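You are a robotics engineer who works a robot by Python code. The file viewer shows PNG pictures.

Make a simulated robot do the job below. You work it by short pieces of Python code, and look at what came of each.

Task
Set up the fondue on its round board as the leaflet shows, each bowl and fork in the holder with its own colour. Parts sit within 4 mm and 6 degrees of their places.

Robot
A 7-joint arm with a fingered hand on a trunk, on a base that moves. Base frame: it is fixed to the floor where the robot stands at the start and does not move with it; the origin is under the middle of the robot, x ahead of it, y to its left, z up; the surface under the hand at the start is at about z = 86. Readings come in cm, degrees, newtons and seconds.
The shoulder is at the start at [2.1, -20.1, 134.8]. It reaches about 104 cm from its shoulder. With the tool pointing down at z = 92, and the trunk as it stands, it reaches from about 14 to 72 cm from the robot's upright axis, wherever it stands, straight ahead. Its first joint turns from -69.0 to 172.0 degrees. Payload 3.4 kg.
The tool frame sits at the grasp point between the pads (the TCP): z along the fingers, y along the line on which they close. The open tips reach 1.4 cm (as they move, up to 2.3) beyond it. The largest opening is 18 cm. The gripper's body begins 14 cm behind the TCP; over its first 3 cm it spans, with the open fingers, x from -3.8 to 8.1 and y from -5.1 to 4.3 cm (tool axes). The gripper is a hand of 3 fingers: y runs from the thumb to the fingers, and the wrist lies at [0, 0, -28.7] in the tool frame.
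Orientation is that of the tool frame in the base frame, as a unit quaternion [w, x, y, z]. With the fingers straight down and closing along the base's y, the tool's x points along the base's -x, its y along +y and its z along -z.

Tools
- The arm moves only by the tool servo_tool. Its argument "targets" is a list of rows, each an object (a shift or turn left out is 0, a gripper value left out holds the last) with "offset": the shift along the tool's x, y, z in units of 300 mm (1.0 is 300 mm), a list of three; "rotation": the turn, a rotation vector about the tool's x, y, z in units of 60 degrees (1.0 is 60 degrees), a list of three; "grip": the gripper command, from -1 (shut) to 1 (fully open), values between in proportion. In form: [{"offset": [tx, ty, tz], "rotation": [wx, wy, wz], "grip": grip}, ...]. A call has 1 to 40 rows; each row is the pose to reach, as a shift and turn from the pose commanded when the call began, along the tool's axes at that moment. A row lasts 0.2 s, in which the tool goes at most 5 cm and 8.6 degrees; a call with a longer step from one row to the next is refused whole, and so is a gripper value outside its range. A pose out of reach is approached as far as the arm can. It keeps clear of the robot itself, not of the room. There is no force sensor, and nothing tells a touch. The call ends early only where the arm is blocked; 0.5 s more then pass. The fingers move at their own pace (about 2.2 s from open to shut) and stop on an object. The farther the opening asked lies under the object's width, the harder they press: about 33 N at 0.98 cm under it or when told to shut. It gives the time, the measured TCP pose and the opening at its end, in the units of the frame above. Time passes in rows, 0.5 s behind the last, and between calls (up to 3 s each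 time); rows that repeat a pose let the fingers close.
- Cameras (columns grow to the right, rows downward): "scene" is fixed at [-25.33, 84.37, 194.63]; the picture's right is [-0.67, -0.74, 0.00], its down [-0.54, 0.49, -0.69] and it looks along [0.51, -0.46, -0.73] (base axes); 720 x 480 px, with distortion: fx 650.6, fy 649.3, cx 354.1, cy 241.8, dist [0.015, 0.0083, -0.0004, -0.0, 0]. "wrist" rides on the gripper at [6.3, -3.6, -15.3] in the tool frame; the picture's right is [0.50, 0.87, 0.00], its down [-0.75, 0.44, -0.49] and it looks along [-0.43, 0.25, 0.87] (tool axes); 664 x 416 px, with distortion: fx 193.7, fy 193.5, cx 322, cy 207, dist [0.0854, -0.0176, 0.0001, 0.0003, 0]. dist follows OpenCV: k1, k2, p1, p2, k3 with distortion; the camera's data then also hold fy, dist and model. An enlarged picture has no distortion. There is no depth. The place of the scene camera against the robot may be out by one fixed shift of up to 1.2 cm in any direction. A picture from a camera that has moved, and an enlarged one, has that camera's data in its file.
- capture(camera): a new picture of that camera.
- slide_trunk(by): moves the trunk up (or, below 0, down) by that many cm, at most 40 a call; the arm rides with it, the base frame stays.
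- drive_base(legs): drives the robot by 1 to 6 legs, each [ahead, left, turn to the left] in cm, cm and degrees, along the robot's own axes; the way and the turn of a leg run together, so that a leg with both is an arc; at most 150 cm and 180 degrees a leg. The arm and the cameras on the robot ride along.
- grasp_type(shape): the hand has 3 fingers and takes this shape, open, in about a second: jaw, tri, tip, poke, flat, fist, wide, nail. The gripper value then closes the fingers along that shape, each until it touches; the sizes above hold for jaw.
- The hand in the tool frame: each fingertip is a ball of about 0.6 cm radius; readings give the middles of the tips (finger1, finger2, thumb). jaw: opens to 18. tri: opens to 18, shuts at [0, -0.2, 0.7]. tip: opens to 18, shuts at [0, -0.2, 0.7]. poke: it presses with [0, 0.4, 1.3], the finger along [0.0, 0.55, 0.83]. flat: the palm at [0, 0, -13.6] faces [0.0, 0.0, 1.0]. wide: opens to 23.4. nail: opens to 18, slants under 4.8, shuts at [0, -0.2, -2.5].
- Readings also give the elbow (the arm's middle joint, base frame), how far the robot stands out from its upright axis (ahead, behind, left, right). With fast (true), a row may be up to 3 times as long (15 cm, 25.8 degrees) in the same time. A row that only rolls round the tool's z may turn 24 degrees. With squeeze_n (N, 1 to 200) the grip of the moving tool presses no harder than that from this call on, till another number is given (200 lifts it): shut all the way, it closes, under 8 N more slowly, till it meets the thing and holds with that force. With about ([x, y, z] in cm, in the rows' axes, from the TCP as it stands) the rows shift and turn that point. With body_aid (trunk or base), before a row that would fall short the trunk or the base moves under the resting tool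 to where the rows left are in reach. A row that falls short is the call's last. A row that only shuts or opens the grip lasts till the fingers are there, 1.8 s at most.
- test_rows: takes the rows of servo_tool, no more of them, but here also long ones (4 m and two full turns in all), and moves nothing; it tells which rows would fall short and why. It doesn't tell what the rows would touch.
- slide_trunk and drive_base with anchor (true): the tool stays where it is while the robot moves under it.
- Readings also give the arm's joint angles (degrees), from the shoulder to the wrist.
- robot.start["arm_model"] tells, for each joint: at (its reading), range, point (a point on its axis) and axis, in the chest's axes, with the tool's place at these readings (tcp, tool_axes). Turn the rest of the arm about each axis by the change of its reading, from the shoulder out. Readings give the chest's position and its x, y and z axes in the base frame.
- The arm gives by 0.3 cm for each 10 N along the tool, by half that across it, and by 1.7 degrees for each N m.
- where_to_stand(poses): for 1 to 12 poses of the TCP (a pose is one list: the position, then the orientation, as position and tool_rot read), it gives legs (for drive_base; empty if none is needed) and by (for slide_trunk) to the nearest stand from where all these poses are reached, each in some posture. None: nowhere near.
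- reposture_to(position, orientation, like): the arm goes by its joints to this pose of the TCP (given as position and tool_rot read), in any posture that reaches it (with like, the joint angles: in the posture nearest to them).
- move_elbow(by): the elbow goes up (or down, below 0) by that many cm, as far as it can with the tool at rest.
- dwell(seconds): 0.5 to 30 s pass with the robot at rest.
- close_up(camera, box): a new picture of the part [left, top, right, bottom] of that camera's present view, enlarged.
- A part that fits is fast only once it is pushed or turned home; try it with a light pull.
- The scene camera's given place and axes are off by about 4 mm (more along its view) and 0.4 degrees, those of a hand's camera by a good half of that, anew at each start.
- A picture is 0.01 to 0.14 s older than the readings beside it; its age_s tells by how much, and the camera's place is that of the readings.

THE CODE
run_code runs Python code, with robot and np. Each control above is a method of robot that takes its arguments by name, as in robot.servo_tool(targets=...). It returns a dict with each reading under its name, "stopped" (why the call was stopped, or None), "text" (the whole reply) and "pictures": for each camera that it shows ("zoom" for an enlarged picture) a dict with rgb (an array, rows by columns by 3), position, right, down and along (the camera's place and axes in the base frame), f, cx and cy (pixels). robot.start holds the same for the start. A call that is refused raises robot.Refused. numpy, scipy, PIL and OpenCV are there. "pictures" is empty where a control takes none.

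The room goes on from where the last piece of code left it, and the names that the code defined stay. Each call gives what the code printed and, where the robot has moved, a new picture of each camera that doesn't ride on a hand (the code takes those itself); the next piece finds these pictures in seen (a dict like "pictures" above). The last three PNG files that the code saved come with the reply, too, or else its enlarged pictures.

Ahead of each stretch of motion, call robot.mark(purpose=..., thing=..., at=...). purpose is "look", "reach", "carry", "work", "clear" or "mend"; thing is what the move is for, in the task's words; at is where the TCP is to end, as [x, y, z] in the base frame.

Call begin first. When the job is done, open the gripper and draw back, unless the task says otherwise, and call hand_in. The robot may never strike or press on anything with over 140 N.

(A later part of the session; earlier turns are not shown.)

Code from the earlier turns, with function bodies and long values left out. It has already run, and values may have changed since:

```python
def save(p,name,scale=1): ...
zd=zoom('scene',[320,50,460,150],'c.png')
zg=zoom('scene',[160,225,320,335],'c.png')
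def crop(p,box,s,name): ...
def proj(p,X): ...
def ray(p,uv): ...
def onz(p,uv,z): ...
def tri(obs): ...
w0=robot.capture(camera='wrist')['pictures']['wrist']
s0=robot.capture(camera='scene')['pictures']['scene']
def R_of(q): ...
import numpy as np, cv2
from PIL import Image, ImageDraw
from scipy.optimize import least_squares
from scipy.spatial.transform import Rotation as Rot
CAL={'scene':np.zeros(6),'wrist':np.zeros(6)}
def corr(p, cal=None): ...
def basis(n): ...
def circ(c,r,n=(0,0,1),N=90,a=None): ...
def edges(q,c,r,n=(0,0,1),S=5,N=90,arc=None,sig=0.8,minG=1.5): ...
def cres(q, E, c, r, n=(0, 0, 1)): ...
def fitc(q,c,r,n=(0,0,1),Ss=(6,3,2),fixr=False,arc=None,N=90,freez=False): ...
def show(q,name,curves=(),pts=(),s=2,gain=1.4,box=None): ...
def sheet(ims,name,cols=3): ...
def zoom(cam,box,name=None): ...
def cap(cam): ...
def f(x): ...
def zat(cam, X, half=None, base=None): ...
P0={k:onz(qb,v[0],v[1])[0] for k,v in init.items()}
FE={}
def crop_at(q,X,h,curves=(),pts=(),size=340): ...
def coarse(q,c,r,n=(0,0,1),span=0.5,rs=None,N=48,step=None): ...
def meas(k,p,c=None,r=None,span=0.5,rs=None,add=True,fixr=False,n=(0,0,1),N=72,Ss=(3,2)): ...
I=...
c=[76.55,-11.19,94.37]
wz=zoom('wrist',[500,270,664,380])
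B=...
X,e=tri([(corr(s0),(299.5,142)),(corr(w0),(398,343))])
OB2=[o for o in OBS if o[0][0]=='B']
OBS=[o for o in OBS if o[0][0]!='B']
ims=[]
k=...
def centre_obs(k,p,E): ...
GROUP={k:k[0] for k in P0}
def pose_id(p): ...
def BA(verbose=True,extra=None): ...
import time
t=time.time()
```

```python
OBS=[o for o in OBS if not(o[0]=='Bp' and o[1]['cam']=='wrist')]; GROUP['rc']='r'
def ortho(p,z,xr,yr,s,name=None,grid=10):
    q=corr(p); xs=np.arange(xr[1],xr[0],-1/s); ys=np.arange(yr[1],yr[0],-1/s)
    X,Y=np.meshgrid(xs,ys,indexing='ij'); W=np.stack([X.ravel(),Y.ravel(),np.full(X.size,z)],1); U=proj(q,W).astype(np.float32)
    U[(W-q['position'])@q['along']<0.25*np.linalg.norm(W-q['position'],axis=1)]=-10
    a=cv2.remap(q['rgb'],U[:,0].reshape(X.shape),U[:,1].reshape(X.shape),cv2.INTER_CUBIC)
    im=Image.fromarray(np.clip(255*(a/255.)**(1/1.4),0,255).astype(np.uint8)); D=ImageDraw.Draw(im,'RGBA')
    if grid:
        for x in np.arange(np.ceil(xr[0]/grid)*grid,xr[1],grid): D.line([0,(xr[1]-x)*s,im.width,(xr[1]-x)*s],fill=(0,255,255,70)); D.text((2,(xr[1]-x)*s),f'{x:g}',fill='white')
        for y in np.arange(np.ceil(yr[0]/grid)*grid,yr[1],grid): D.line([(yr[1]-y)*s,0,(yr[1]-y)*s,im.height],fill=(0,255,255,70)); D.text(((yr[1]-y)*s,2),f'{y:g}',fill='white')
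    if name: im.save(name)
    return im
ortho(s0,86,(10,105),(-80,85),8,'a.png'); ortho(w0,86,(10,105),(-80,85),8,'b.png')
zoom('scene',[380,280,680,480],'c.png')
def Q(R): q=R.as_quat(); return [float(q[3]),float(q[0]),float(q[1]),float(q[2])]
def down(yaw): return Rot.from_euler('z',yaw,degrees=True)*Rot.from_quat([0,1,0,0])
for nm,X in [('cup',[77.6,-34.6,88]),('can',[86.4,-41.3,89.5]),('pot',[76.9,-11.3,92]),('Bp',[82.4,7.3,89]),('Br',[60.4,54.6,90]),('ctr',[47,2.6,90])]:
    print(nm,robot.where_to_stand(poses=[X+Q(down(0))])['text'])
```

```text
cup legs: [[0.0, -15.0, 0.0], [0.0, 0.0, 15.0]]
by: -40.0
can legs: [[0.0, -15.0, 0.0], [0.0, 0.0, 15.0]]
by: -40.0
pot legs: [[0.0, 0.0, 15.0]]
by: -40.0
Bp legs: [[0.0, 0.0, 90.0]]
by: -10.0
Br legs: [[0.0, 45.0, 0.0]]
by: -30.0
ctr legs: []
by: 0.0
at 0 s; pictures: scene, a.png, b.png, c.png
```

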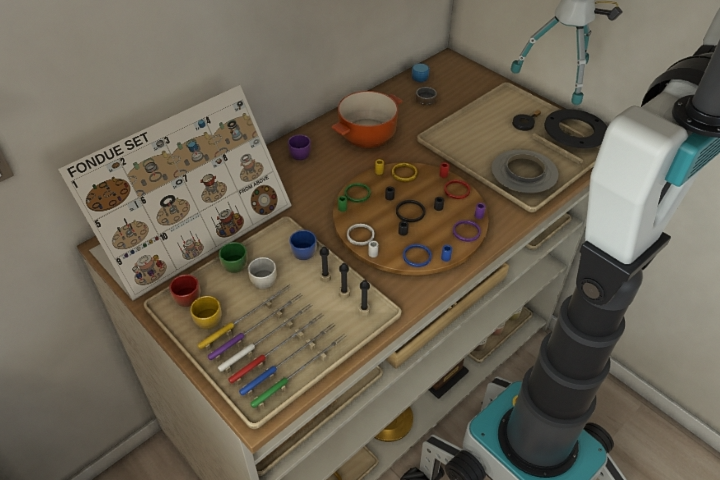

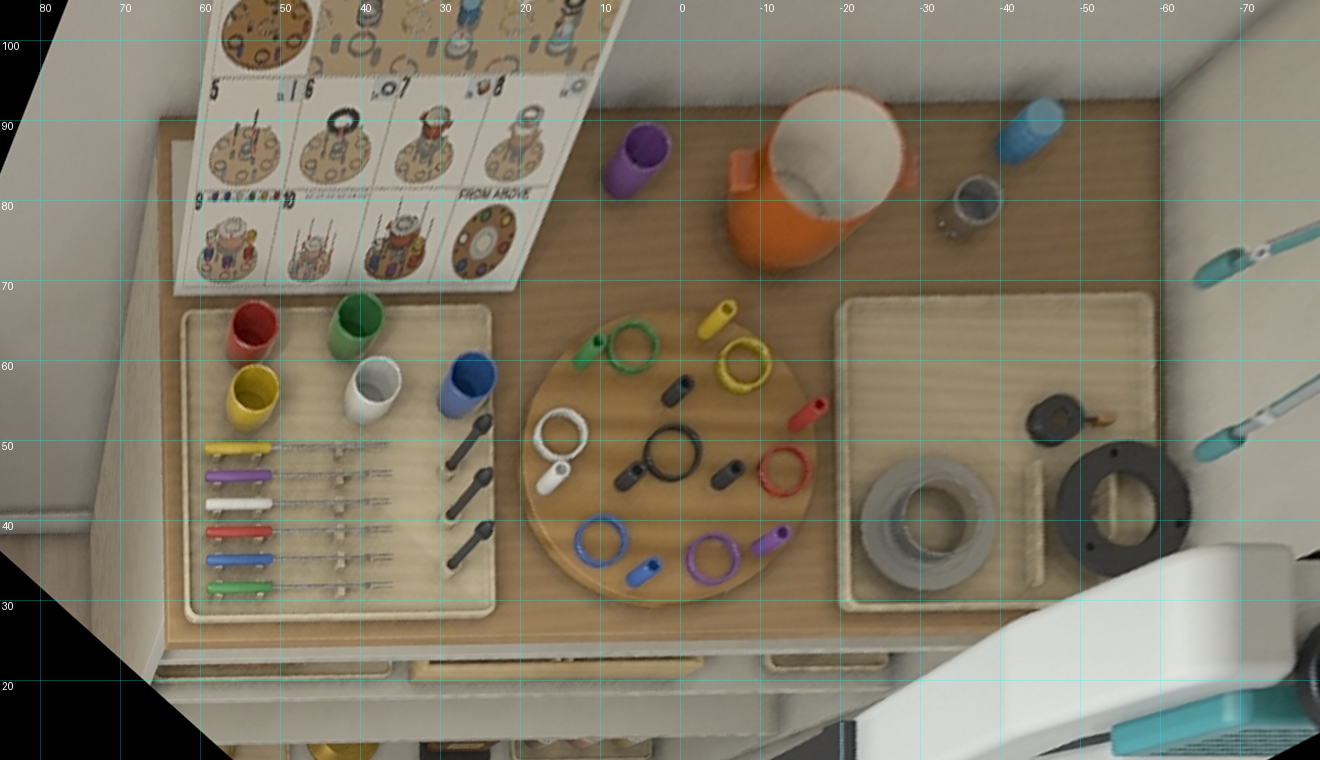

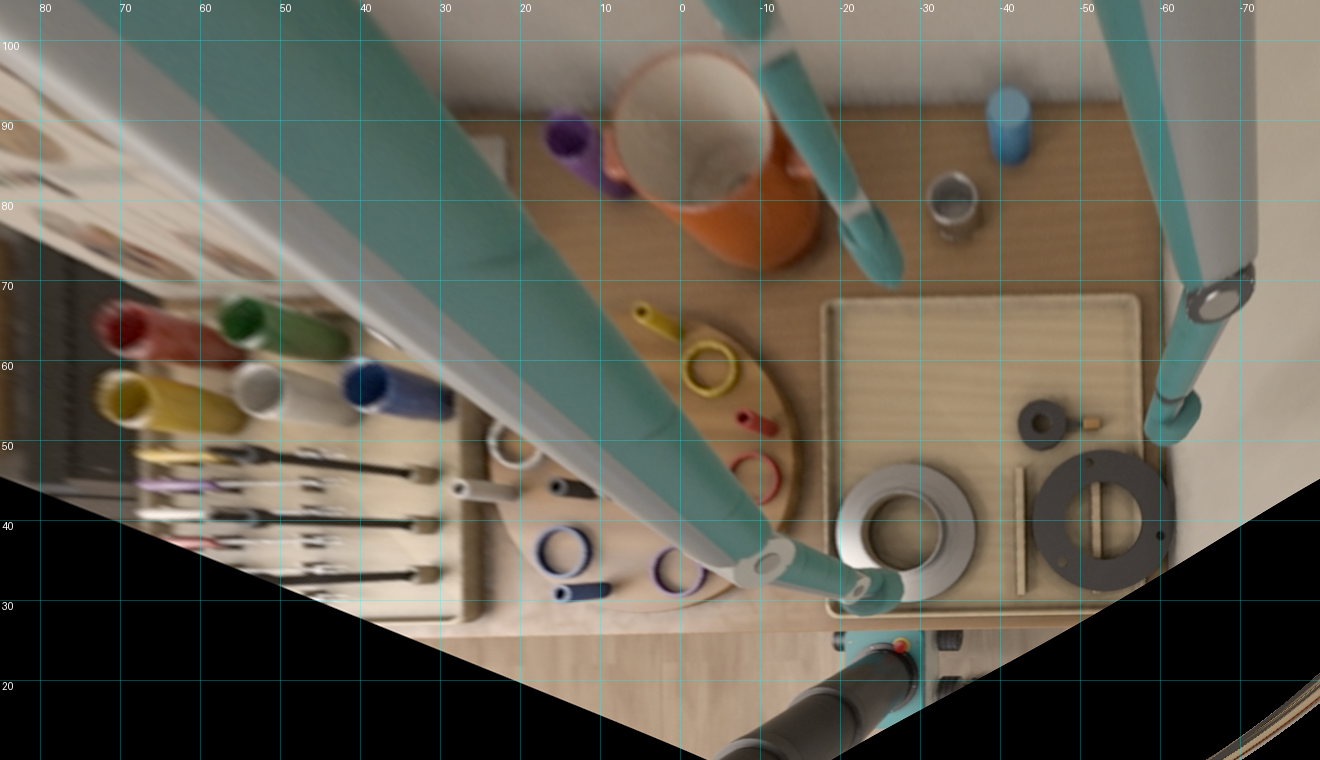

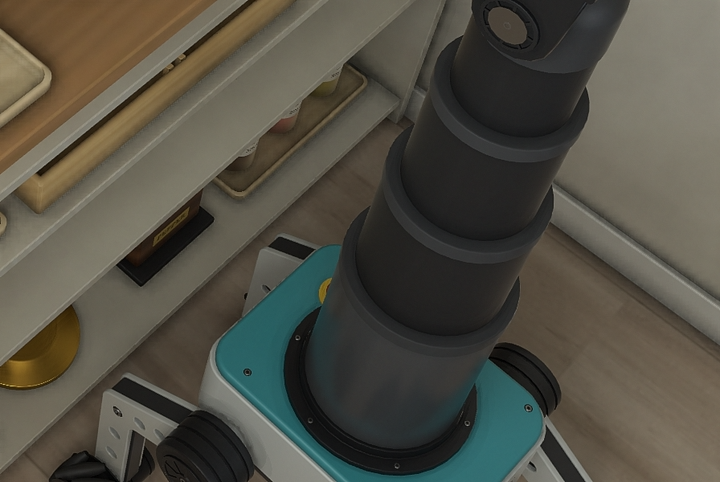

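```python
for x in range(66,96,3):
    print(x,robot.where_to_stand(poses=[[x,-20,89]+Q(down(0))])['text'].replace('\n',' '),'|',robot.where_to_stand(poses=[[x,-41,89]+Q(down(0))])['text'].replace('\n',' '))
ortho(s0,0,(-40,60),(-80,60),7,'a.png')
zoom('wrist',[400,0,580,130],'b.png')
p=zoom('scene',[385,400,505,480]); show(p,'c.png',s=1.5,gain=1.8)
```

```text
66 legs: [] by: -20.0 | legs: [] by: -40.0
69 legs: [] by: -30.0 | legs: [[0.0, -7.5, 0.0]] by: -40.0
72 legs: [[0.0, 0.0, 15.0]] by: -30.0 | legs: [[0.0, -7.5, 0.0], [0.0, 0.0, 15.0]] by: -40.0
75 legs: [[0.0, 0.0, 15.0]] by: -40.0 | legs: [[0.0, -15.0, 0.0], [0.0, 0.0, 15.0]] by: -40.0
78 legs: [[0.0, 0.0, 15.0]] by: -40.0 | legs: [[0.0, -15.0, 0.0], [0.0, 0.0, 15.0]] by: -40.0
81 legs: [[0.0, 0.0, 15.0]] by: -40.0 | legs: [[0.0, -15.0, 0.0], [0.0, 0.0, 15.0]] by: -40.0
84 legs: [[0.0, 0.0, 15.0]] by: -40.0 | legs: [[0.0, -15.0, 0.0], [0.0, 0.0, 15.0]] by: -40.0
87 legs: [[0.0, 0.0, 15.0]] by: -40.0 | legs: [[0.0, -22.5, 0.0], [0.0, 0.0, 15.0]] by: -40.0
90 legs: None by: None | legs: None by: None
93 legs: None by: None | legs: None by: None
at 0 s; pictures: scene, a.png, b.png, c.png
```

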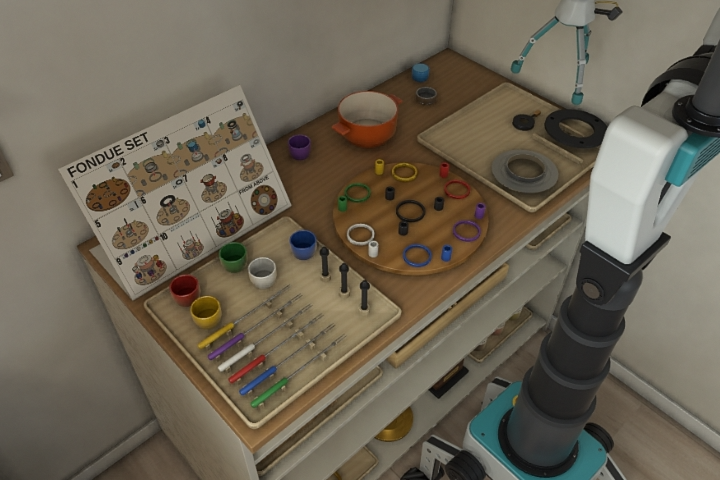

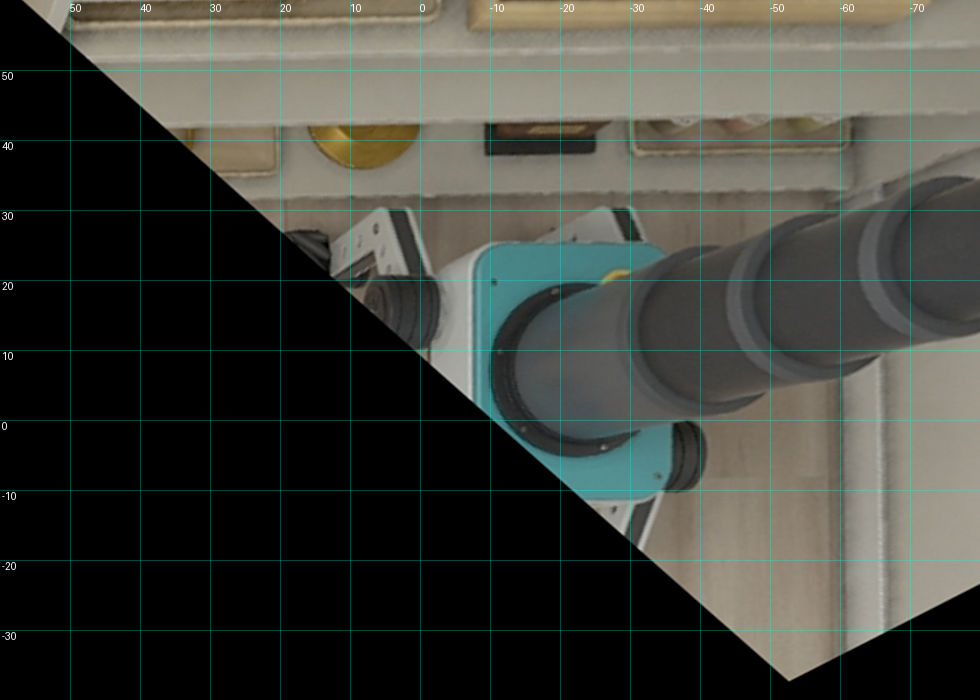

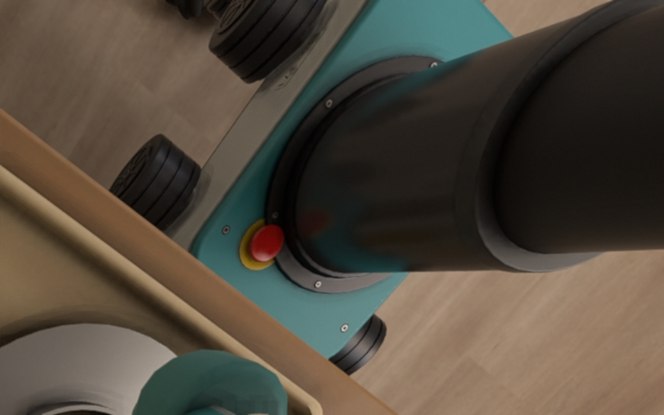

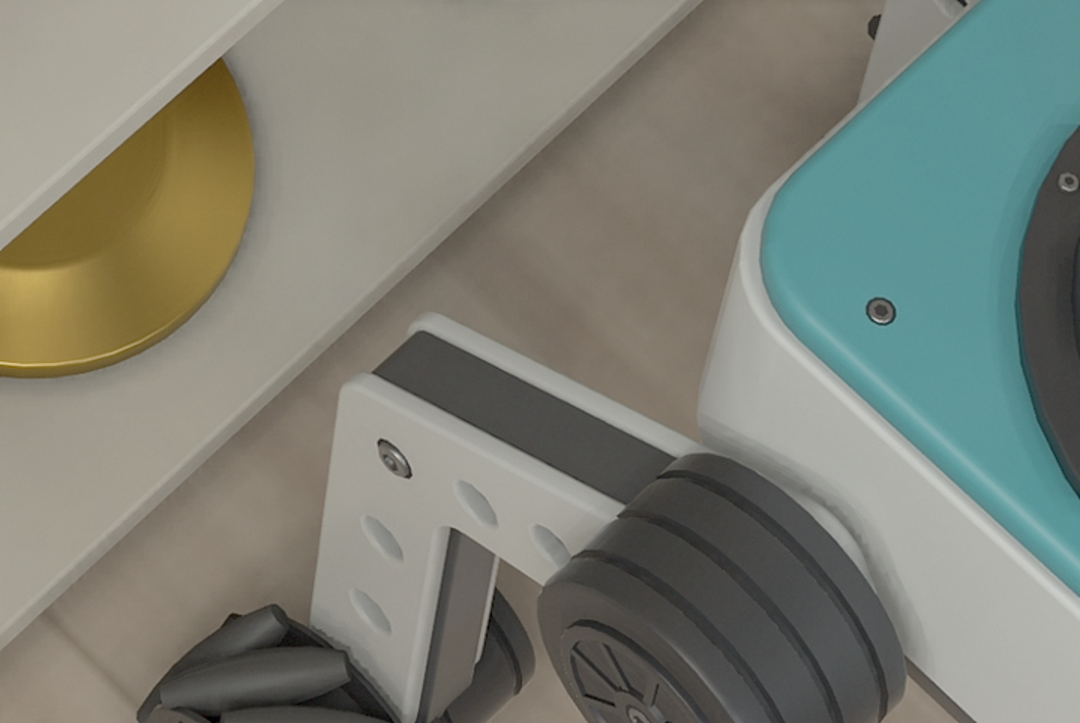

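```python
AM=robot.start['arm_model']; AP=np.array(AM['point']); AX=np.array(AM['axis']); AX/=np.linalg.norm(AX,axis=1,keepdims=True); Q0=np.array(AM['at']); RNG=np.array(AM['range'])
TA=np.array(AM['tool_axes']).T; U_,_,V_=np.linalg.svd(TA); TA=U_@V_; TP=np.array(AM['tcp'])
def fk(q,ch):
    Rm=np.eye(3); t=np.zeros(3); pts=[]; axs=[]
    for i in range(7):
        pts.append(Rm@AP[i]+t); axs.append(Rm@AX[i])
        Ri=Rot.from_rotvec(AX[i]*np.radians(q[i]-Q0[i])).as_matrix()
        t=t+Rm@(AP[i]-Ri@AP[i]); Rm=Rm@Ri
    cp,cR=ch
    return cp+cR@(Rm@TP+t),cR@Rm@TA,cp+np.array(pts)@cR.T,np.array(axs)@cR.T
def chest(r): return np.array(r['chest position']),np.array(r['chest axes']).T
cur=robot.start
print(fk(Q0,chest(cur))[:3])
print(np.linalg.norm(AP[3]-AP[1]),np.linalg.norm(AP[5]-AP[3]),np.linalg.norm(TP-AP[5]))
def rel(p0,R0,p,R):
    return {'offset':[float(v) for v in R0.inv().apply(np.array(p)-p0)/30],'rotation':[float(v) for v in np.degrees((R0.inv()*R).as_rotvec())/60]}
p0=np.array(cur['position']); R0=R_of(cur['tool_rot'])
for X in ([77.6,-34.6,88],[86.4,-41.3,89.5],[76.9,-11.3,92],[82.4,7.3,89]):
    print(X,robot.test_rows(targets=[rel(p0,R0,X,down(0))])['text'])
```

```text
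(array([ 42.5 , -40.96, 107.64]), array([[-1., -0.,  0.],
       [-0.,  1., -0.],
       [-0., -0., -1.]]), array([[  2.16, -12.55, 134.8 ],
       [  2.16, -20.04, 134.8 ],
       [  4.61, -29.55, 140.88],
       [ 13.25, -51.79, 153.78],
       [ 24.09, -52.09, 149.09],
       [ 42.49, -40.83, 136.36],
       [ 42.5 , -40.86, 130.86]]))
38.61636181724011 35.75824520302975 28.722092542152986
[77.6, -34.6, 88] would fall short: row 1 (row 1: joint 1, 2 at its end (1 is at the shoulder); short by 17.0 cm and 0.0 degrees; the last pose is in reach with the trunk moved by -15.0 cm; with body_aid the robot looks for a place from which the rows are in reach)
fingertips at the last pose, as now bent (base frame): [[69.2, -29.7, 87.4], [85.8, -29.7, 87.4], [77.5, -44.1, 87.5]]
[86.4, -41.3, 89.5] would fall short: row 1 (row 1: joint 1, 2 at its end (1 is at the shoulder); short by 23.6 cm and 0.0 degrees; no clear posture reaches the last pose from here; it does with the base 20.0 cm ahead and 0.0 to the left; with body_aid the robot looks for a place from which the rows are in reach)
fingertips at the last pose, as now bent (base frame): [[78.0, -36.4, 88.9], [94.6, -36.3, 88.9], [86.3, -50.8, 89.0]]
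[76.9, -11.3, 92] would fall short: row 1 (row 1: joint 1, 2 at its end (1 is at the shoulder); short by 22.3 cm and 0.0 degrees; the last pose is in reach with the trunk moved by -5.0 cm; with body_aid the robot looks for a place from which the rows are in reach)
fingertips at the last pose, as now bent (base frame): [[68.4, -6.4, 91.3], [85.0, -6.4, 91.3], [76.8, -20.8, 91.4]]
[82.4, 7.3, 89] would fall short: row 1 (row 1: joint 1, 2 at its end (1 is at the shoulder); short by 38.5 cm and 0.0 degrees; the last pose is in reach with the trunk moved by -45.0 cm; with body_aid the robot looks for a place from which the rows are in reach)
fingertips at the last pose, as now bent (base frame): [[73.9, 12.2, 88.2], [90.5, 12.2, 88.2], [82.2, -2.2, 88.3]]
at 0 s; pictures: scene
```

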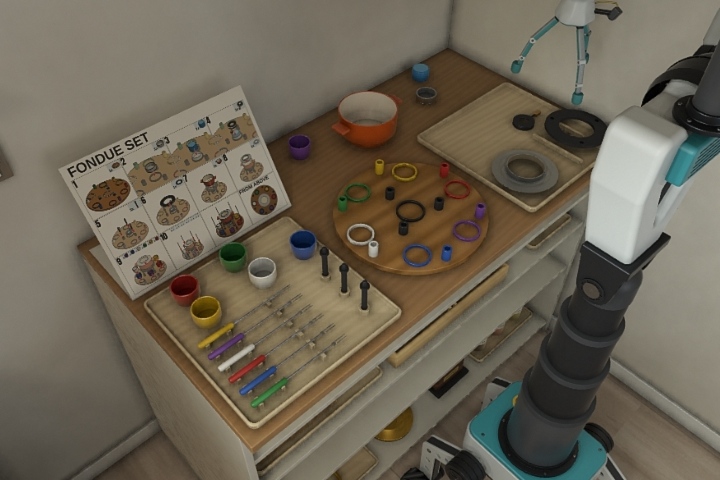

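```python
import re
def probe(X):
    t=robot.test_rows(targets=[rel(p0,R0,X,down(0))])['text']
    m=re.search(r'trunk moved by (-?[\d.]+)',t)
    return float(m.group(1)) if m else (None if 'no clear' in t else 0)
t0=time.time()
for z in (86,76,66):
    print(z,[(x,probe([x,-20,z])) for x in np.arange(74,94,1.5).tolist()],round(time.time()-t0))
```

```text
86 [(74.0, 0), (75.5, -5.0), (77.0, -10.0), (78.5, -15.0), (80.0, -20.0), (81.5, -25.0), (83.0, -25.0), (84.5, -30.0), (86.0, -35.0), (87.5, -40.0), (89.0, -45.0), (90.5, -15.0), (92.0, -15.0), (93.5, -15.0)] 7
76 [(74.0, -20.0), (75.5, -10.0), (77.0, -25.0), (78.5, -30.0), (80.0, -30.0), (81.5, -35.0), (83.0, -25.0), (84.5, -40.0), (86.0, -45.0), (87.5, -35.0), (89.0, -40.0), (90.5, -45.0), (92.0, -45.0), (93.5, -30.0)] 14
66 [(74.0, -25.0), (75.5, -25.0), (77.0, -30.0), (78.5, -30.0), (80.0, -35.0), (81.5, -35.0), (83.0, -40.0), (84.5, -40.0), (86.0, -45.0), (87.5, -45.0), (89.0, -40.0), (90.5, -40.0), (92.0, -45.0), (93.5, -45.0)] 21
at 0 s; pictures: scene
```

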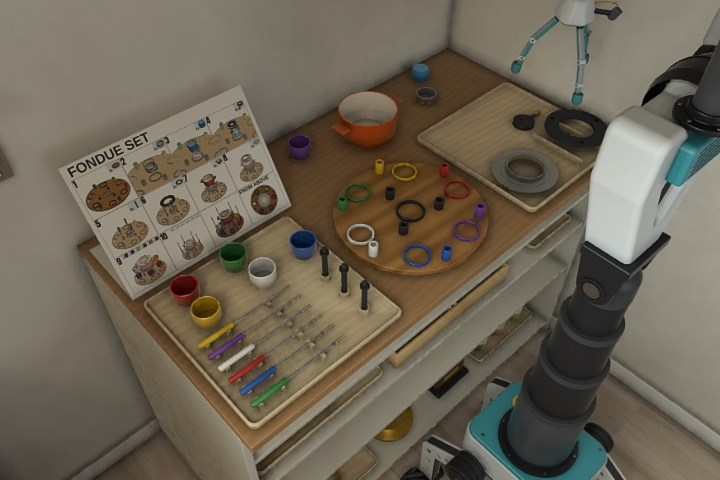

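```python
def rodr(a,th):
    K=np.array([[0,-a[2],a[1]],[a[2],0,-a[0]],[-a[1],a[0],0]]); return np.eye(3)+np.sin(th)*K+(1-np.cos(th))*K@K
def fk(q,ch):
    Rm=np.eye(3); t=np.zeros(3); pts=[]; axs=[]
    for i in range(7):
        pts.append(Rm@AP[i]+t); axs.append(Rm@AX[i])
        Ri=rodr(AX[i],np.radians(q[i]-Q0[i])); t=t+Rm@(AP[i]-Ri@AP[i]); Rm=Rm@Ri
    cp,cR=ch
    return cp+cR@(Rm@TP+t),cR@Rm@TA,cp+np.array(pts)@cR.T,np.array(axs)@cR.T
def swivel(pts):
    s,e,w=pts[1],pts[3],pts[5]; a=(w-s)/np.linalg.norm(w-s)
    dn=np.array([0,0,-1.])+a*a[2]; dn/=np.linalg.norm(dn); out=np.cross(dn,a)
    return np.degrees(np.arctan2((e-s)@out,(e-s)@dn))   # 0 down, 90 out to the right, 180 up
def ik(p,R,ch,sw,seed=None):
    Rm=R.as_matrix()
    def f(q):
        a,b,pts,_=fk(q,ch)
        return np.r_[a-p,30*Rot.from_matrix(Rm.T@b).as_rotvec(),0.02*(swivel(pts)-sw)]
    best=None
    for s in ([seed] if seed is not None else [[60,45,-30,70,a,b,c] for a,b in((-90,80),(90,-80),(0,0)) for c in(-100,0,100)]):
        o=least_squares(f,np.clip(s,RNG[:,0]+.1,RNG[:,1]-.1),bounds=(RNG[:,0],RNG[:,1]),max_nfev=60)
        if seed is not None: return o.x,np.linalg.norm(o.fun[:6])
        if o.cost<1e-3:
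            if best is None: best=[]
            if not any(np.abs(o.x-b).max()<3 for b in best): best.append(o.x)
    return best or []
def bow(by): return np.interp(-by,[-9,0,15,20,25,30,35,40,45],[0,0,3,5,7.2,9.5,12,14.7,17.5])
def chest_at(x,y,h,by):
    Rz=Rot.from_euler('z',h,degrees=True).as_matrix(); b=bow(by)
    return np.array([x,y,0])+Rz@np.array([0.3+b,-0.66,134.75+by]),Rz@Rot.from_euler('y',np.arcsin(b/45)).as_matrix()
ch=chest_at(-0.9,9,13,0)
print(fk(Q0,ch)[0],fk(Q0,ch)[2][3],swivel(fk(Q0,ch)[2]))
for yaw in (31,-89,151):
  for sw in (60,90):
    for q in ik(np.array([68,-28,110.]),down(yaw),ch,sw):
        P=[fk(Q0+(q-Q0)*s,ch) for s in np.linspace(0,1,21)]
        T=np.array([a[0] for a in P]); E=np.array([a[2][3] for a in P])
        print(yaw,sw,q.round(0),'tcp min',T.min(0),'max',T.max(0),'elbow miny',E[:,1].min().round(1),E[-1])
```

```text
[ 49.8  -21.44 108.13] [ 23.39 -38.38 154.15] 128.20728466948597
31 60 [  66.   55.  -36.   59. -121.  110.   64.] tcp min [ 49.8  -40.35 106.03] max [ 68.   -21.44 111.42] elbow miny -46.9 [ 34.55 -34.59 127.93]
31 60 [  65.   57.  -45.   81.   72. -110.  -93.] tcp min [ 49.8  -53.99 108.13] max [ 80.8  -15.52 140.55] elbow miny -47.0 [ 33.75 -35.33 127.35]
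31 90 [ 95.  61. -93.  57. -88.  93.  68.] tcp min [ 49.8  -38.22 100.88] max [ 68.   -21.44 110.  ] elbow miny -47.3 [ 33.44 -36.69 136.92]
31 90 [ 95.  63. -92.  81.  92. -93. -90.] tcp min [ 49.8  -49.68 107.7 ] max [ 80.42 -17.94 132.8 ] elbow miny -47.3 [ 32.48 -37.66 136.88]
-89 60 [  65.   57.  -45.   81.   72. -110.   27.] tcp min [ 49.8  -53.99 108.13] max [ 80.8  -15.52 140.56] elbow miny -47.0 [ 33.74 -35.34 127.35]
-89 90 [ 95.  63. -92.  81.  92. -93.  30.] tcp min [ 49.8  -49.68 107.71] max [ 80.42 -17.94 132.81] elbow miny -47.3 [ 32.47 -37.67 136.88]
151 60 [  66.   55.  -36.   59. -121.  110.  -56.] tcp min [ 49.8  -40.35 106.04] max [ 68.   -21.44 111.42] elbow miny -46.9 [ 34.54 -34.6  127.92]
151 60 [  65.   57.  -45.   81.   72. -110.  147.] tcp min [ 49.8  -53.98 108.13] max [ 80.8  -15.51 140.56] elbow miny -47.0 [ 33.74 -35.34 127.35]
151 90 [ 95.  61. -93.  57. -88.  93. -52.] tcp min [ 49.8  -38.22 100.89] max [ 68.   -21.44 110.  ] elbow miny -47.3 [ 33.43 -36.7  136.92]
151 90 [ 95.  63. -92.  81.  92. -93. 150.] tcp min [ 49.8  -49.67 107.71] max [ 80.43 -17.93 132.82] elbow miny -47.3 [ 32.47 -37.67 136.88]
at 0 s; pictures: none, as the robot has not moved
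```

```python
from scipy.spatial.transform import Slerp
LOG=[]
def upd(r,quiet=False):
    global cur
    cur=r; LOG.append({k:v for k,v in r.items() if k not in('pictures',)})
    if not quiet:
        P,R=pose(); z=R.apply([0,0,1]); x=R.apply([1,0,0])
        print('t',r['time_s'],'stop',r['stopped'],'P',P,'z',z.round(3).tolist(),'yaw',round(np.degrees(np.arctan2(-x[1],-x[0])),2),'open',r['opening'],'\n  q',r['joint angles'],'elbow',r['elbow'],'base',r['robot x, y, heading'],'out',r['stands out'],'chest',r['chest position'],'trunk',r['trunk travel left (down, up)'])
    return r
def pose(): return np.array(cur['position'],float),R_of(cur['tool_rot'])
def G(op): return float(np.clip(op/9-1,-1,1))
def plan(wps,start=None,v=4.4,w=7.8,acc=1.3,blend=4.0):
    # wps: dicts p,R,v (cm/row on the leg to it),g (opening reached there),b (corner radius)
    p,R=start or pose(); Ps=[np.array(p)]; Rs=[R]; Vs=[v]; Bs=[0]; Gs=[None]
    for a in wps:
        Ps.append(np.array(a.get('p',Ps[-1]),float)); Rs.append(a.get('R',Rs[-1])); Vs.append(a.get('v',v)); Bs.append(a.get('b',blend)); Gs.append(a.get('g'))
    n=len(Ps)-1; sl=Slerp(np.arange(n+1),Rot.concatenate(Rs)); L=[np.linalg.norm(Ps[i+1]-Ps[i]) for i in range(n)]
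    us=np.linspace(0,n,n*200+1); lin=lambda u:np.array([np.interp(u,np.arange(n+1),np.array(Ps)[:,k]) for k in range(3)]).T
    X=lin(us)
    for i in range(1,n):
        if Bs[i]<=0 or min(L[i-1],L[i])<1e-3: continue
        a=min(Bs[i]/L[i-1],.5); b=min(Bs[i]/L[i],.5); A,B=lin(i-a),lin(i+b); m=(us>=i-a)&(us<=i+b)
        t=np.where(us[m]<i,.5*(us[m]-(i-a))/a,.5+.5*(us[m]-i)/b)[:,None]; X[m]=(1-t)**2*A+2*t*(1-t)*Ps[i]+t*t*B
    RR=sl(us); ds=np.linalg.norm(np.diff(X,axis=0),axis=1); da=np.degrees((RR[:-1].inv()*RR[1:]).magnitude())
    d=np.maximum(np.maximum(ds,da*v/w),1e-6); seg=np.minimum(us[:-1].astype(int),n-1)
    cap_=np.array([Vs[i+1] for i in seg]); vm=np.r_[0.25,cap_]; vm[-1]=min(0.25,vm[-1])
    for i in range(1,len(vm)): vm[i]=min(vm[i],np.sqrt(vm[i-1]**2+2*acc*d[i-1]))
    for i in range(len(vm)-2,-1,-1): vm[i]=min(vm[i],np.sqrt(vm[i+1]**2+2*acc*0.7*d[i]))
    T=np.r_[0,np.cumsum(2*d/(vm[1:]+vm[:-1]))]; N=max(1,int(np.ceil(T[-1]))); uu=np.interp(np.arange(1,N+1)*T[-1]/N,T,us)
    out=[]
    for u in uu:
        i=min(int(np.ceil(u-1e-9)),n); g=[x for x in Gs[:i+1] if x is not None]
        out.append((np.array([np.interp(u,us,X[:,k]) for k in range(3)]),sl(u),g[-1] if g else None))
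    return out
def rows_of(path,start):
    rows=[]
    for p,R,g in path:
        a=rel(start[0],start[1],p,R)
        if g is not None: a['grip']=G(g)
        rows.append(a)
    return rows
def go(wps,hold=0,test=True,dry=False,quiet=False,kw={},**k):
    st=pose(); path=plan(wps,st,**k); path+=[path[-1]]*hold
    if test or dry:
        step=int(np.ceil(len(path)/39)); sub=path[step-1::step]+([path[-1]] if step>1 else [])
        t=robot.test_rows(targets=rows_of(sub,st))['text']
        if dry or 'fall short' in t.split('\n')[0][:18]: print(len(path),'rows; TEST:',t); return None
    for i in range(0,len(path),40):
        r=robot.servo_tool(targets=rows_of(path[i:i+40],st if i==0 else path[i-1][:2]),**kw); upd(r,quiet or i+40<len(path))
        if r['stopped']: print(r['text']); break
    return r
def W(p=None,R=None,**k):
    if p is not None: k['p']=np.array(p,float)
    if R is not None: k['R']=R
    return k
def mark(purpose,thing,at): robot.mark(purpose=purpose,thing=thing,at=[float(a) for a in at])
mark('reach','burner cup',[77.6,-34.6,88.3])
r=upd(robot.drive_base(legs=[[0,7.5,13]])); print(r['text'])
w1=cap('wrist'); save(w1,'a.png',2)
```

```text
t 1.9 stop None P [ 50.23 -23.11 107.18] z [0.0, 0.0, -1.0] yaw 13.33 open 18.0 
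  q [-21.7, 124.7, -2.0, 105.5, -62.1, 58.3, 103.8] elbow [23.59, -40.11, 153.91] base [-1.03, 7.39, 13.3] out [51.9, 27.8, 25.3, 60.5] chest [-0.12, 6.81, 134.73] trunk [-45.3, 8.9]
time_s: 1.9
position: [50.23, -23.11, 107.18]
tool_rot: [0.0, -0.116, 0.993, 0.0]
opening: 18.0
shape: jaw
fingertips: [[8.3, 4.76, 0.67], [-8.3, 4.78, 0.78], [0.01, -9.63, 0.74]]
joint angles: [-21.7, 124.7, -2.0, 105.5, -62.1, 58.3, 103.8]
elbow: [23.59, -40.11, 153.91]
trunk travel left (down, up): [-45.3, 8.9]
robot x, y, heading: [-1.03, 7.39, 13.3]
stands out: [51.9, 27.8, 25.3, 60.5]
chest position: [-0.12, 6.81, 134.73]
chest axes: [[0.9733, 0.2296, -0.0062], [-0.2295, 0.9733, 0.005], [0.0072, -0.0035, 1.0]]
at 2 s; pictures: scene, a.png
```

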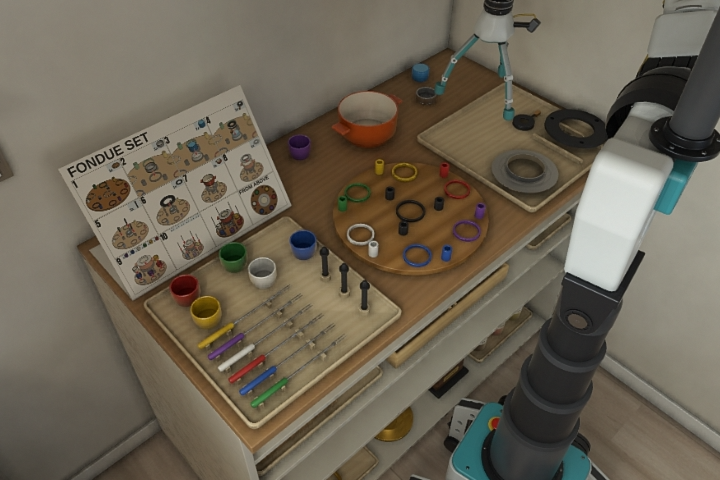

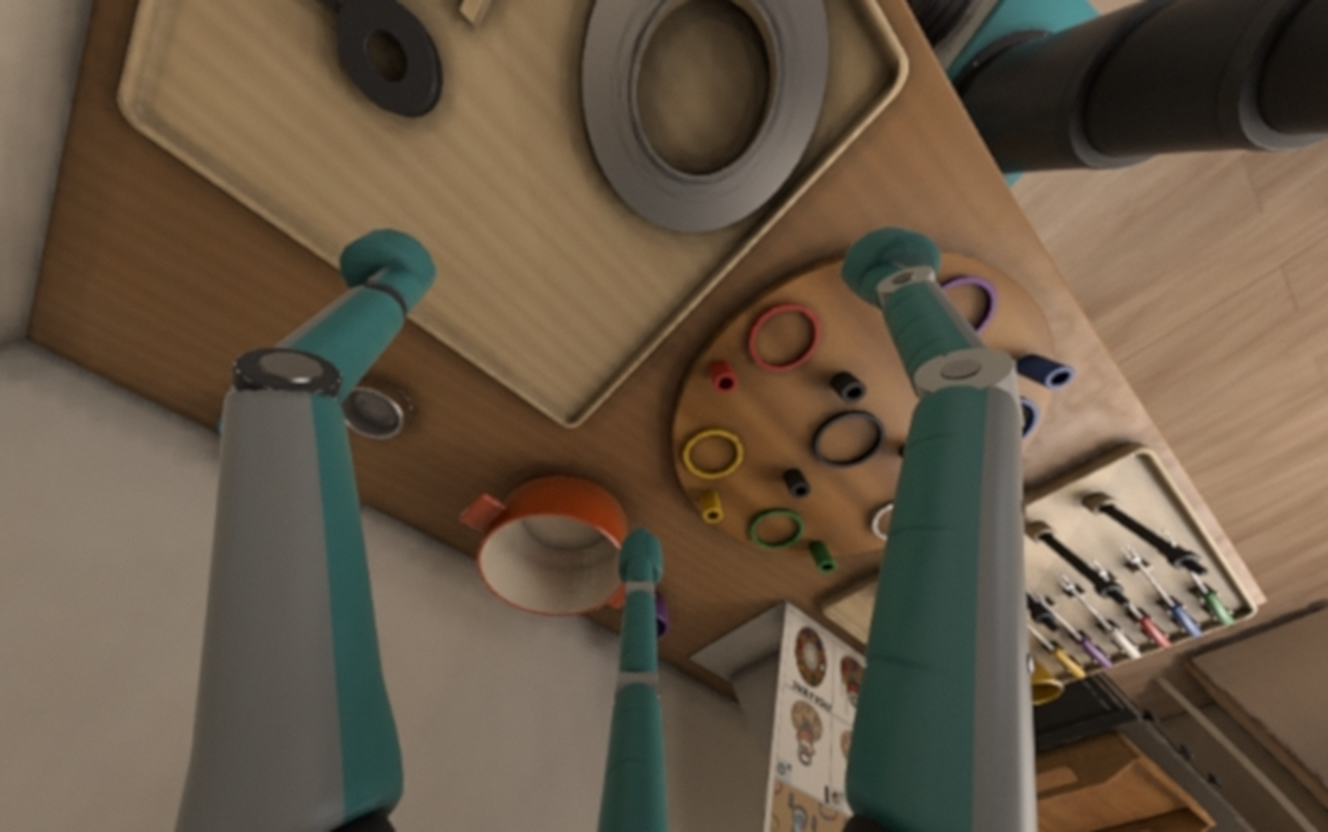

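```python
def survey(keys,name='a.png',span=0.4,add=True,cam='wrist'):
    w=cap(cam); ims=[]; H,Wd=w['rgb'].shape[:2]
    for k in keys:
        q=corr(w); u=proj(q,circ(FE[k][:3],FE[k][3]))
        if u[:,0].min()<0 or u[:,1].min()<0 or u[:,0].max()>Wd or u[:,1].max()>H: print(k,'out of view'); continue
        half=max(Wd/12,0.62*np.ptp(u[:,0]),0.62*np.ptp(u[:,1])*Wd/H)
        ims.append(meas(k,zat(cam,FE[k][:3],half=half,base=w),span=span,add=add)); print('    was',FE[k])
    if ims: sheet(ims,name,4)
    return w
w1=survey(['hr','hy','hg','hb','s0','s1','rc','rr','ry','rg','pot','guard','lid','cup'])
```

```text
hr wrist [ 50.67 -13.01  90.9 ] 0.635 (0.18, 0.94)
    was [ 50.69 -12.76  90.9    0.63]
hy wrist [62.1 -2.  90.9] 0.634 (0.31, 0.97)
    was [62.12 -1.74 90.9   0.63]
hg wrist [58.3 13.4 90.9] 0.617 (0.29, 1.0)
    was [58.25 13.68 90.9   0.64]
hb wrist [31.6   6.85 90.91] 0.683 (0.27, 0.96)
    was [31.57  7.09 90.91  0.66]
s0 wrist [53.68  2.54 90.31] 0.632 (0.37, 0.89)
    was [53.66  2.78 90.31  0.62]
s1 wrist [43.53 -3.53 90.31] 0.652 (0.22, 0.88)
    was [43.52 -3.3  90.31  0.62]
rc wrist [46.87  2.51 88.4 ] 3.01 (0.38, 0.88)
    was [46.91  2.6  88.4   2.96]
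rr wrist [ 44.65 -11.27  88.38] 2.67 (0.42, 0.9)
    was [ 44.68 -11.05  88.38   2.65]
ry wrist [57.61 -6.35 88.38] 2.644 (0.24, 1.0)
    was [57.63 -6.1  88.38  2.64]
rg wrist [59.8   7.34 88.38] 2.644 (0.19, 0.94)
    was [59.79  7.6  88.38  2.65]
pot wrist [ 76.8  -11.62  94.4 ] 7.446 (0.4, 0.81)
    was [ 76.88 -11.34  94.4    7.43]
guard out of view
lid wrist [ 51.23 -45.23  87.99] 1.196 (0.23, 0.85)
    was [ 51.3  -45.07  87.99   1.18]
cup wrist [ 77.46 -34.78  88.35] 2.909 (0.34, 0.72)
    was [ 77.58 -34.56  88.35   2.91]
at 2 s; pictures: a.png
```

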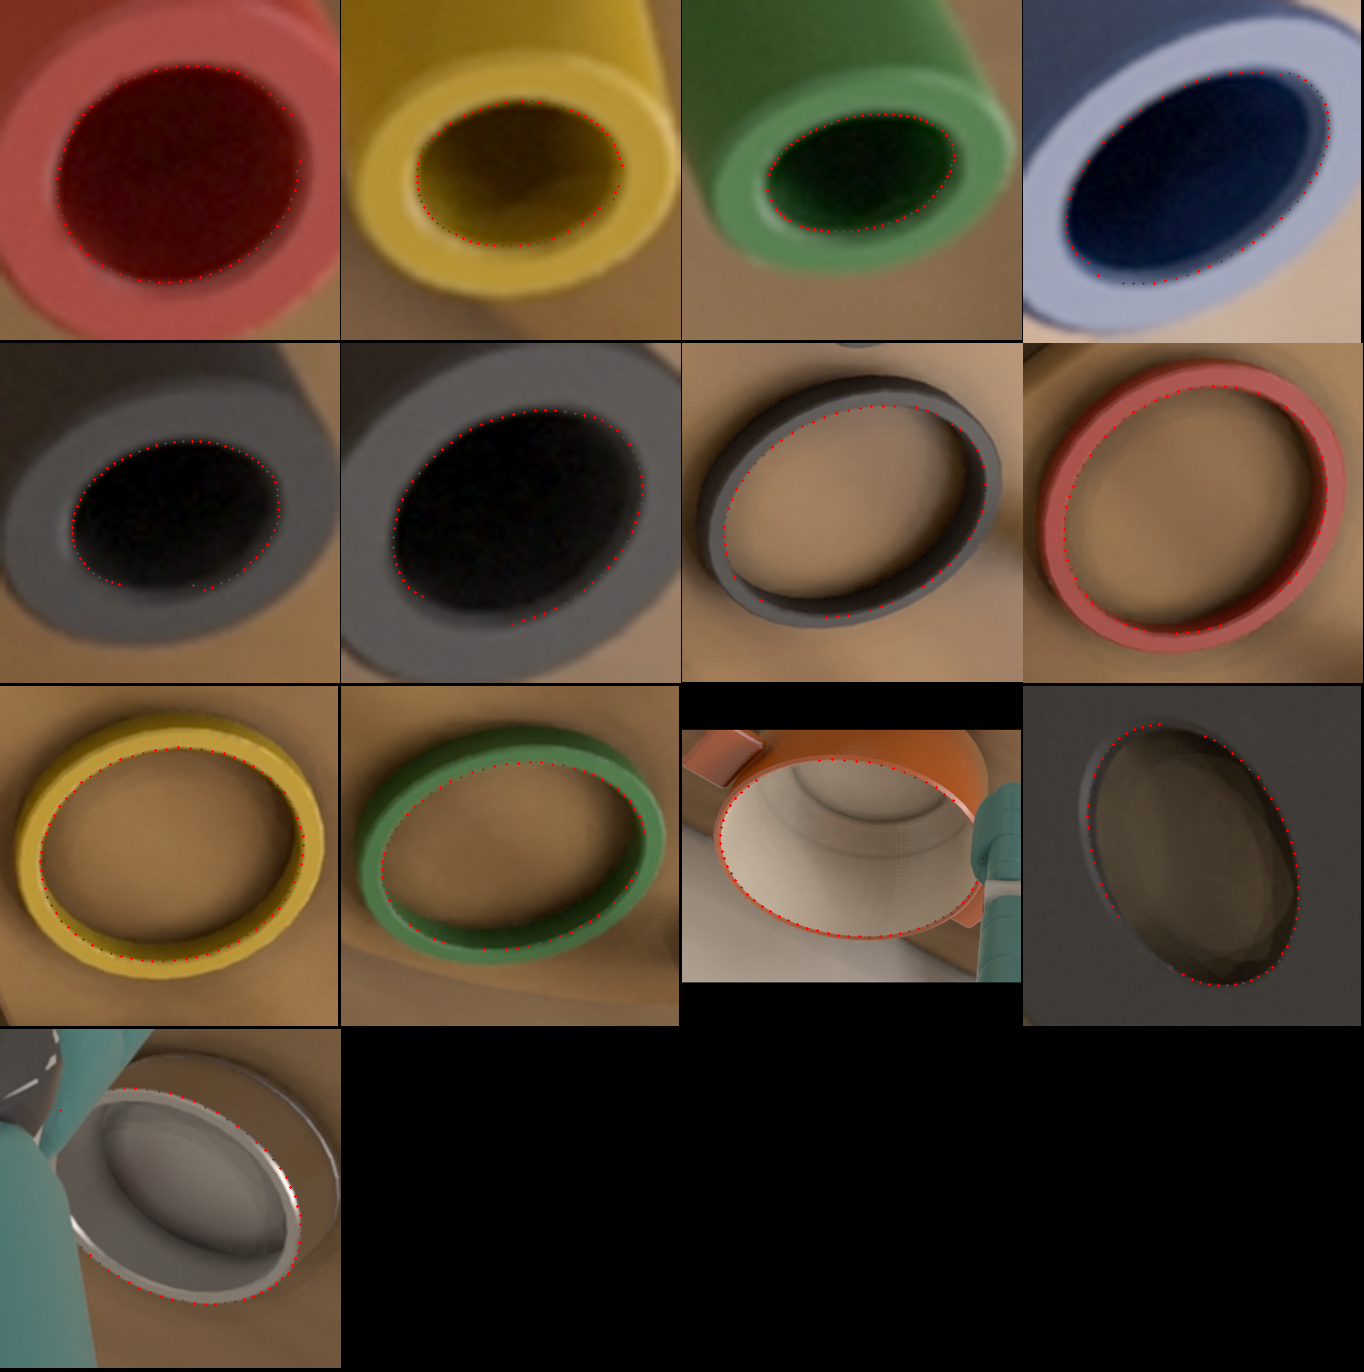

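```python
ch=chest(cur); qn=np.array(cur['joint angles']); tgt=np.array([68,-30,108.])
q,e=ik(tgt,down(31),ch,70,seed=[70,55,-45,59,-115,105,64]); print(q,e)
P=[fk(qn+(q-qn)*s,ch) for s in np.linspace(0,1,21)]; T=np.array([a[0] for a in P]); E=np.array([a[2][3] for a in P]); print(T.min(0),T.max(0),E[:,1].min())
r=upd(robot.reposture_to(position=tgt.tolist(),orientation=Q(down(31)),like=q.tolist()))
print(fk(np.array(cur['joint angles']),chest(cur))[0])
w2=cap('wrist'); save(w2,'b.png',2)
```

```text
[  70.95   59.52  -51.04   58.92 -110.15  103.41   65.95] 3.204694948621341e-14
[ 50.04 -41.16 103.76] [ 68.   -22.65 110.3 ] -48.559197629873005
t 7.0 stop None P [ 68.01 -29.94 107.96] z [0.0, 0.006, -1.0] yaw 31.07 open 18.0 
  q [70.7, 59.6, -49.8, 60.7, -110.4, 104.6, 67.2] elbow [33.45, -37.69, 129.31] base [-0.68, 7.06, 13.3] out [65.8, 27.8, 25.3, 63.5] chest [-0.14, 6.65, 134.55] trunk [-45.3, 8.9]
[ 67.61 -29.46 108.5 ]
at 7 s; pictures: scene, b.png
```

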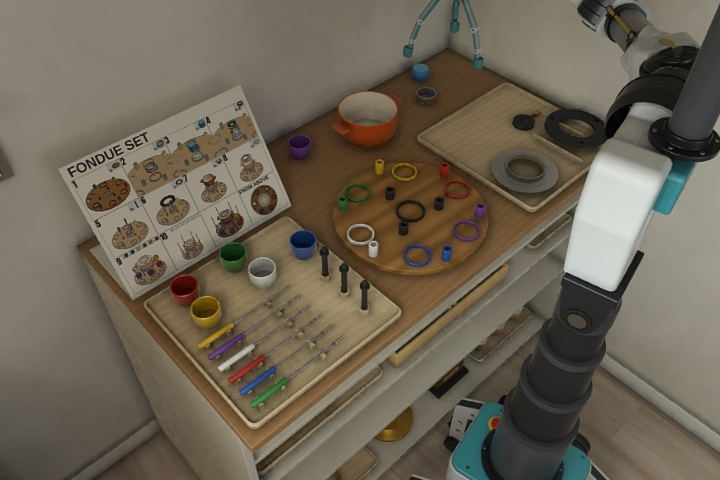

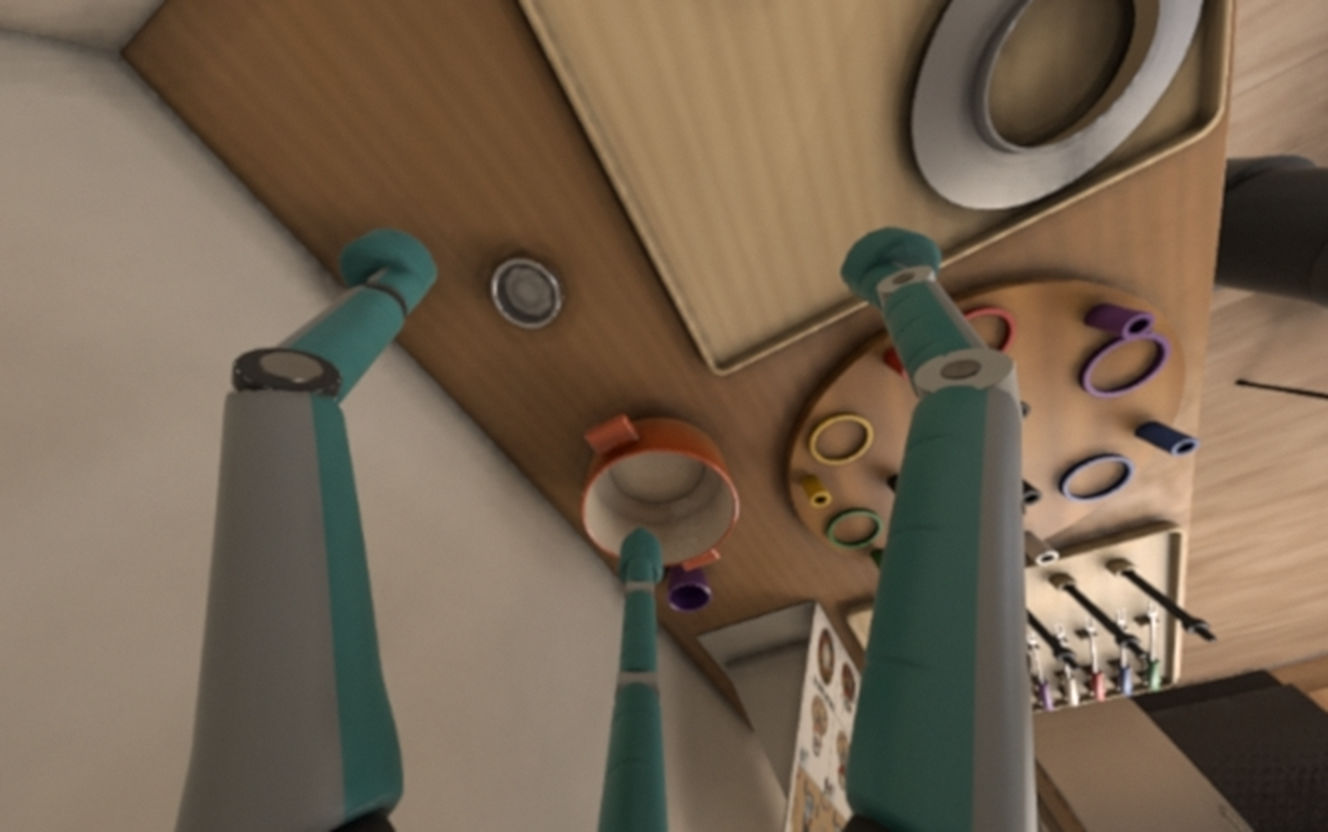

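```python
w2=survey(['hy','hb','hp','rp','rb','ry','rg','pot','cup','Bp'],span=0.5)
r=upd(robot.slide_trunk(by=-20,anchor=True)); print(cur['chest axes'])
w3=survey(['hy','hb','rb','ry','cup'],name='b.png',span=0.5)
```

```text
hy wrist [62.05 -1.63 90.9 ] 0.641 (0.28, 0.83)
    was [62.12 -1.74 90.9   0.63]
hb wrist [31.42  7.23 90.91] 0.677 (0.26, 0.86)
    was [31.57  7.09 90.91  0.66]
hp wrist [35.32 -8.3  90.9 ] 0.632 (0.21, 1.0)
    was [35.41 -8.33 90.9   0.64]
rp wrist [33.75 -2.17 88.38] 2.708 (0.31, 0.86)
    was [33.88 -2.27 88.38  2.68]
rb wrist [35.94 11.59 88.38] 2.705 (0.19, 0.94)
    was [36.07 11.42 88.38  2.68]
ry wrist [57.55 -6.   88.38] 2.661 (0.21, 0.86)
    was [57.63 -6.1  88.38  2.64]
rg wrist [59.73  7.75 88.38] 2.672 (0.43, 0.97)
    was [59.79  7.6  88.38  2.65]
pot wrist [ 76.84 -11.28  94.4 ] 7.455 (0.21, 0.89)
    was [ 76.88 -11.34  94.4    7.43]
cup wrist [ 77.49 -34.54  88.35] 2.902 (0.34, 0.94)
    was [ 77.58 -34.56  88.35   2.91]
Bp wrist [82.27  7.7  90.07] 2.599 (0.24, 0.94)
    was [82.39  7.29 90.07  2.65]
t 10.9 stop None P [ 68.02 -29.97 108.01] z [0.0, 0.006, -1.0] yaw 31.07 open 18.0 
  q [115.8, 61.0, -81.8, 56.8, -96.0, 115.6, 67.4] elbow [36.07, -37.79, 122.14] base [-0.68, 7.06, 13.3] out [65.8, 27.7, 25.2, 63.1] chest [3.09, 7.5, 114.94] trunk [-25.3, 28.9]
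[[0.9661, 0.2285, -0.1204], [-0.2295, 0.9733, 0.0061], [0.1185, 0.0217, 0.9927]]
hy wrist [62.04 -1.63 90.9 ] 0.643 (0.28, 0.82)
    was [62.12 -1.74 90.9   0.63]
hb wrist [31.41  7.22 90.91] 0.678 (0.25, 0.86)
    was [31.57  7.09 90.91  0.66]
rb wrist [35.94 11.58 88.38] 2.706 (0.18, 0.96)
    was [36.07 11.42 88.38  2.68]
ry wrist [57.55 -6.02 88.38] 2.66 (0.18, 0.86)
    was [57.63 -6.1  88.38  2.64]
cup wrist [ 77.48 -34.56  88.35] 2.902 (0.34, 0.94)
    was [ 77.58 -34.56  88.35   2.91]
at 11 s; pictures: scene, a.png, b.png
```

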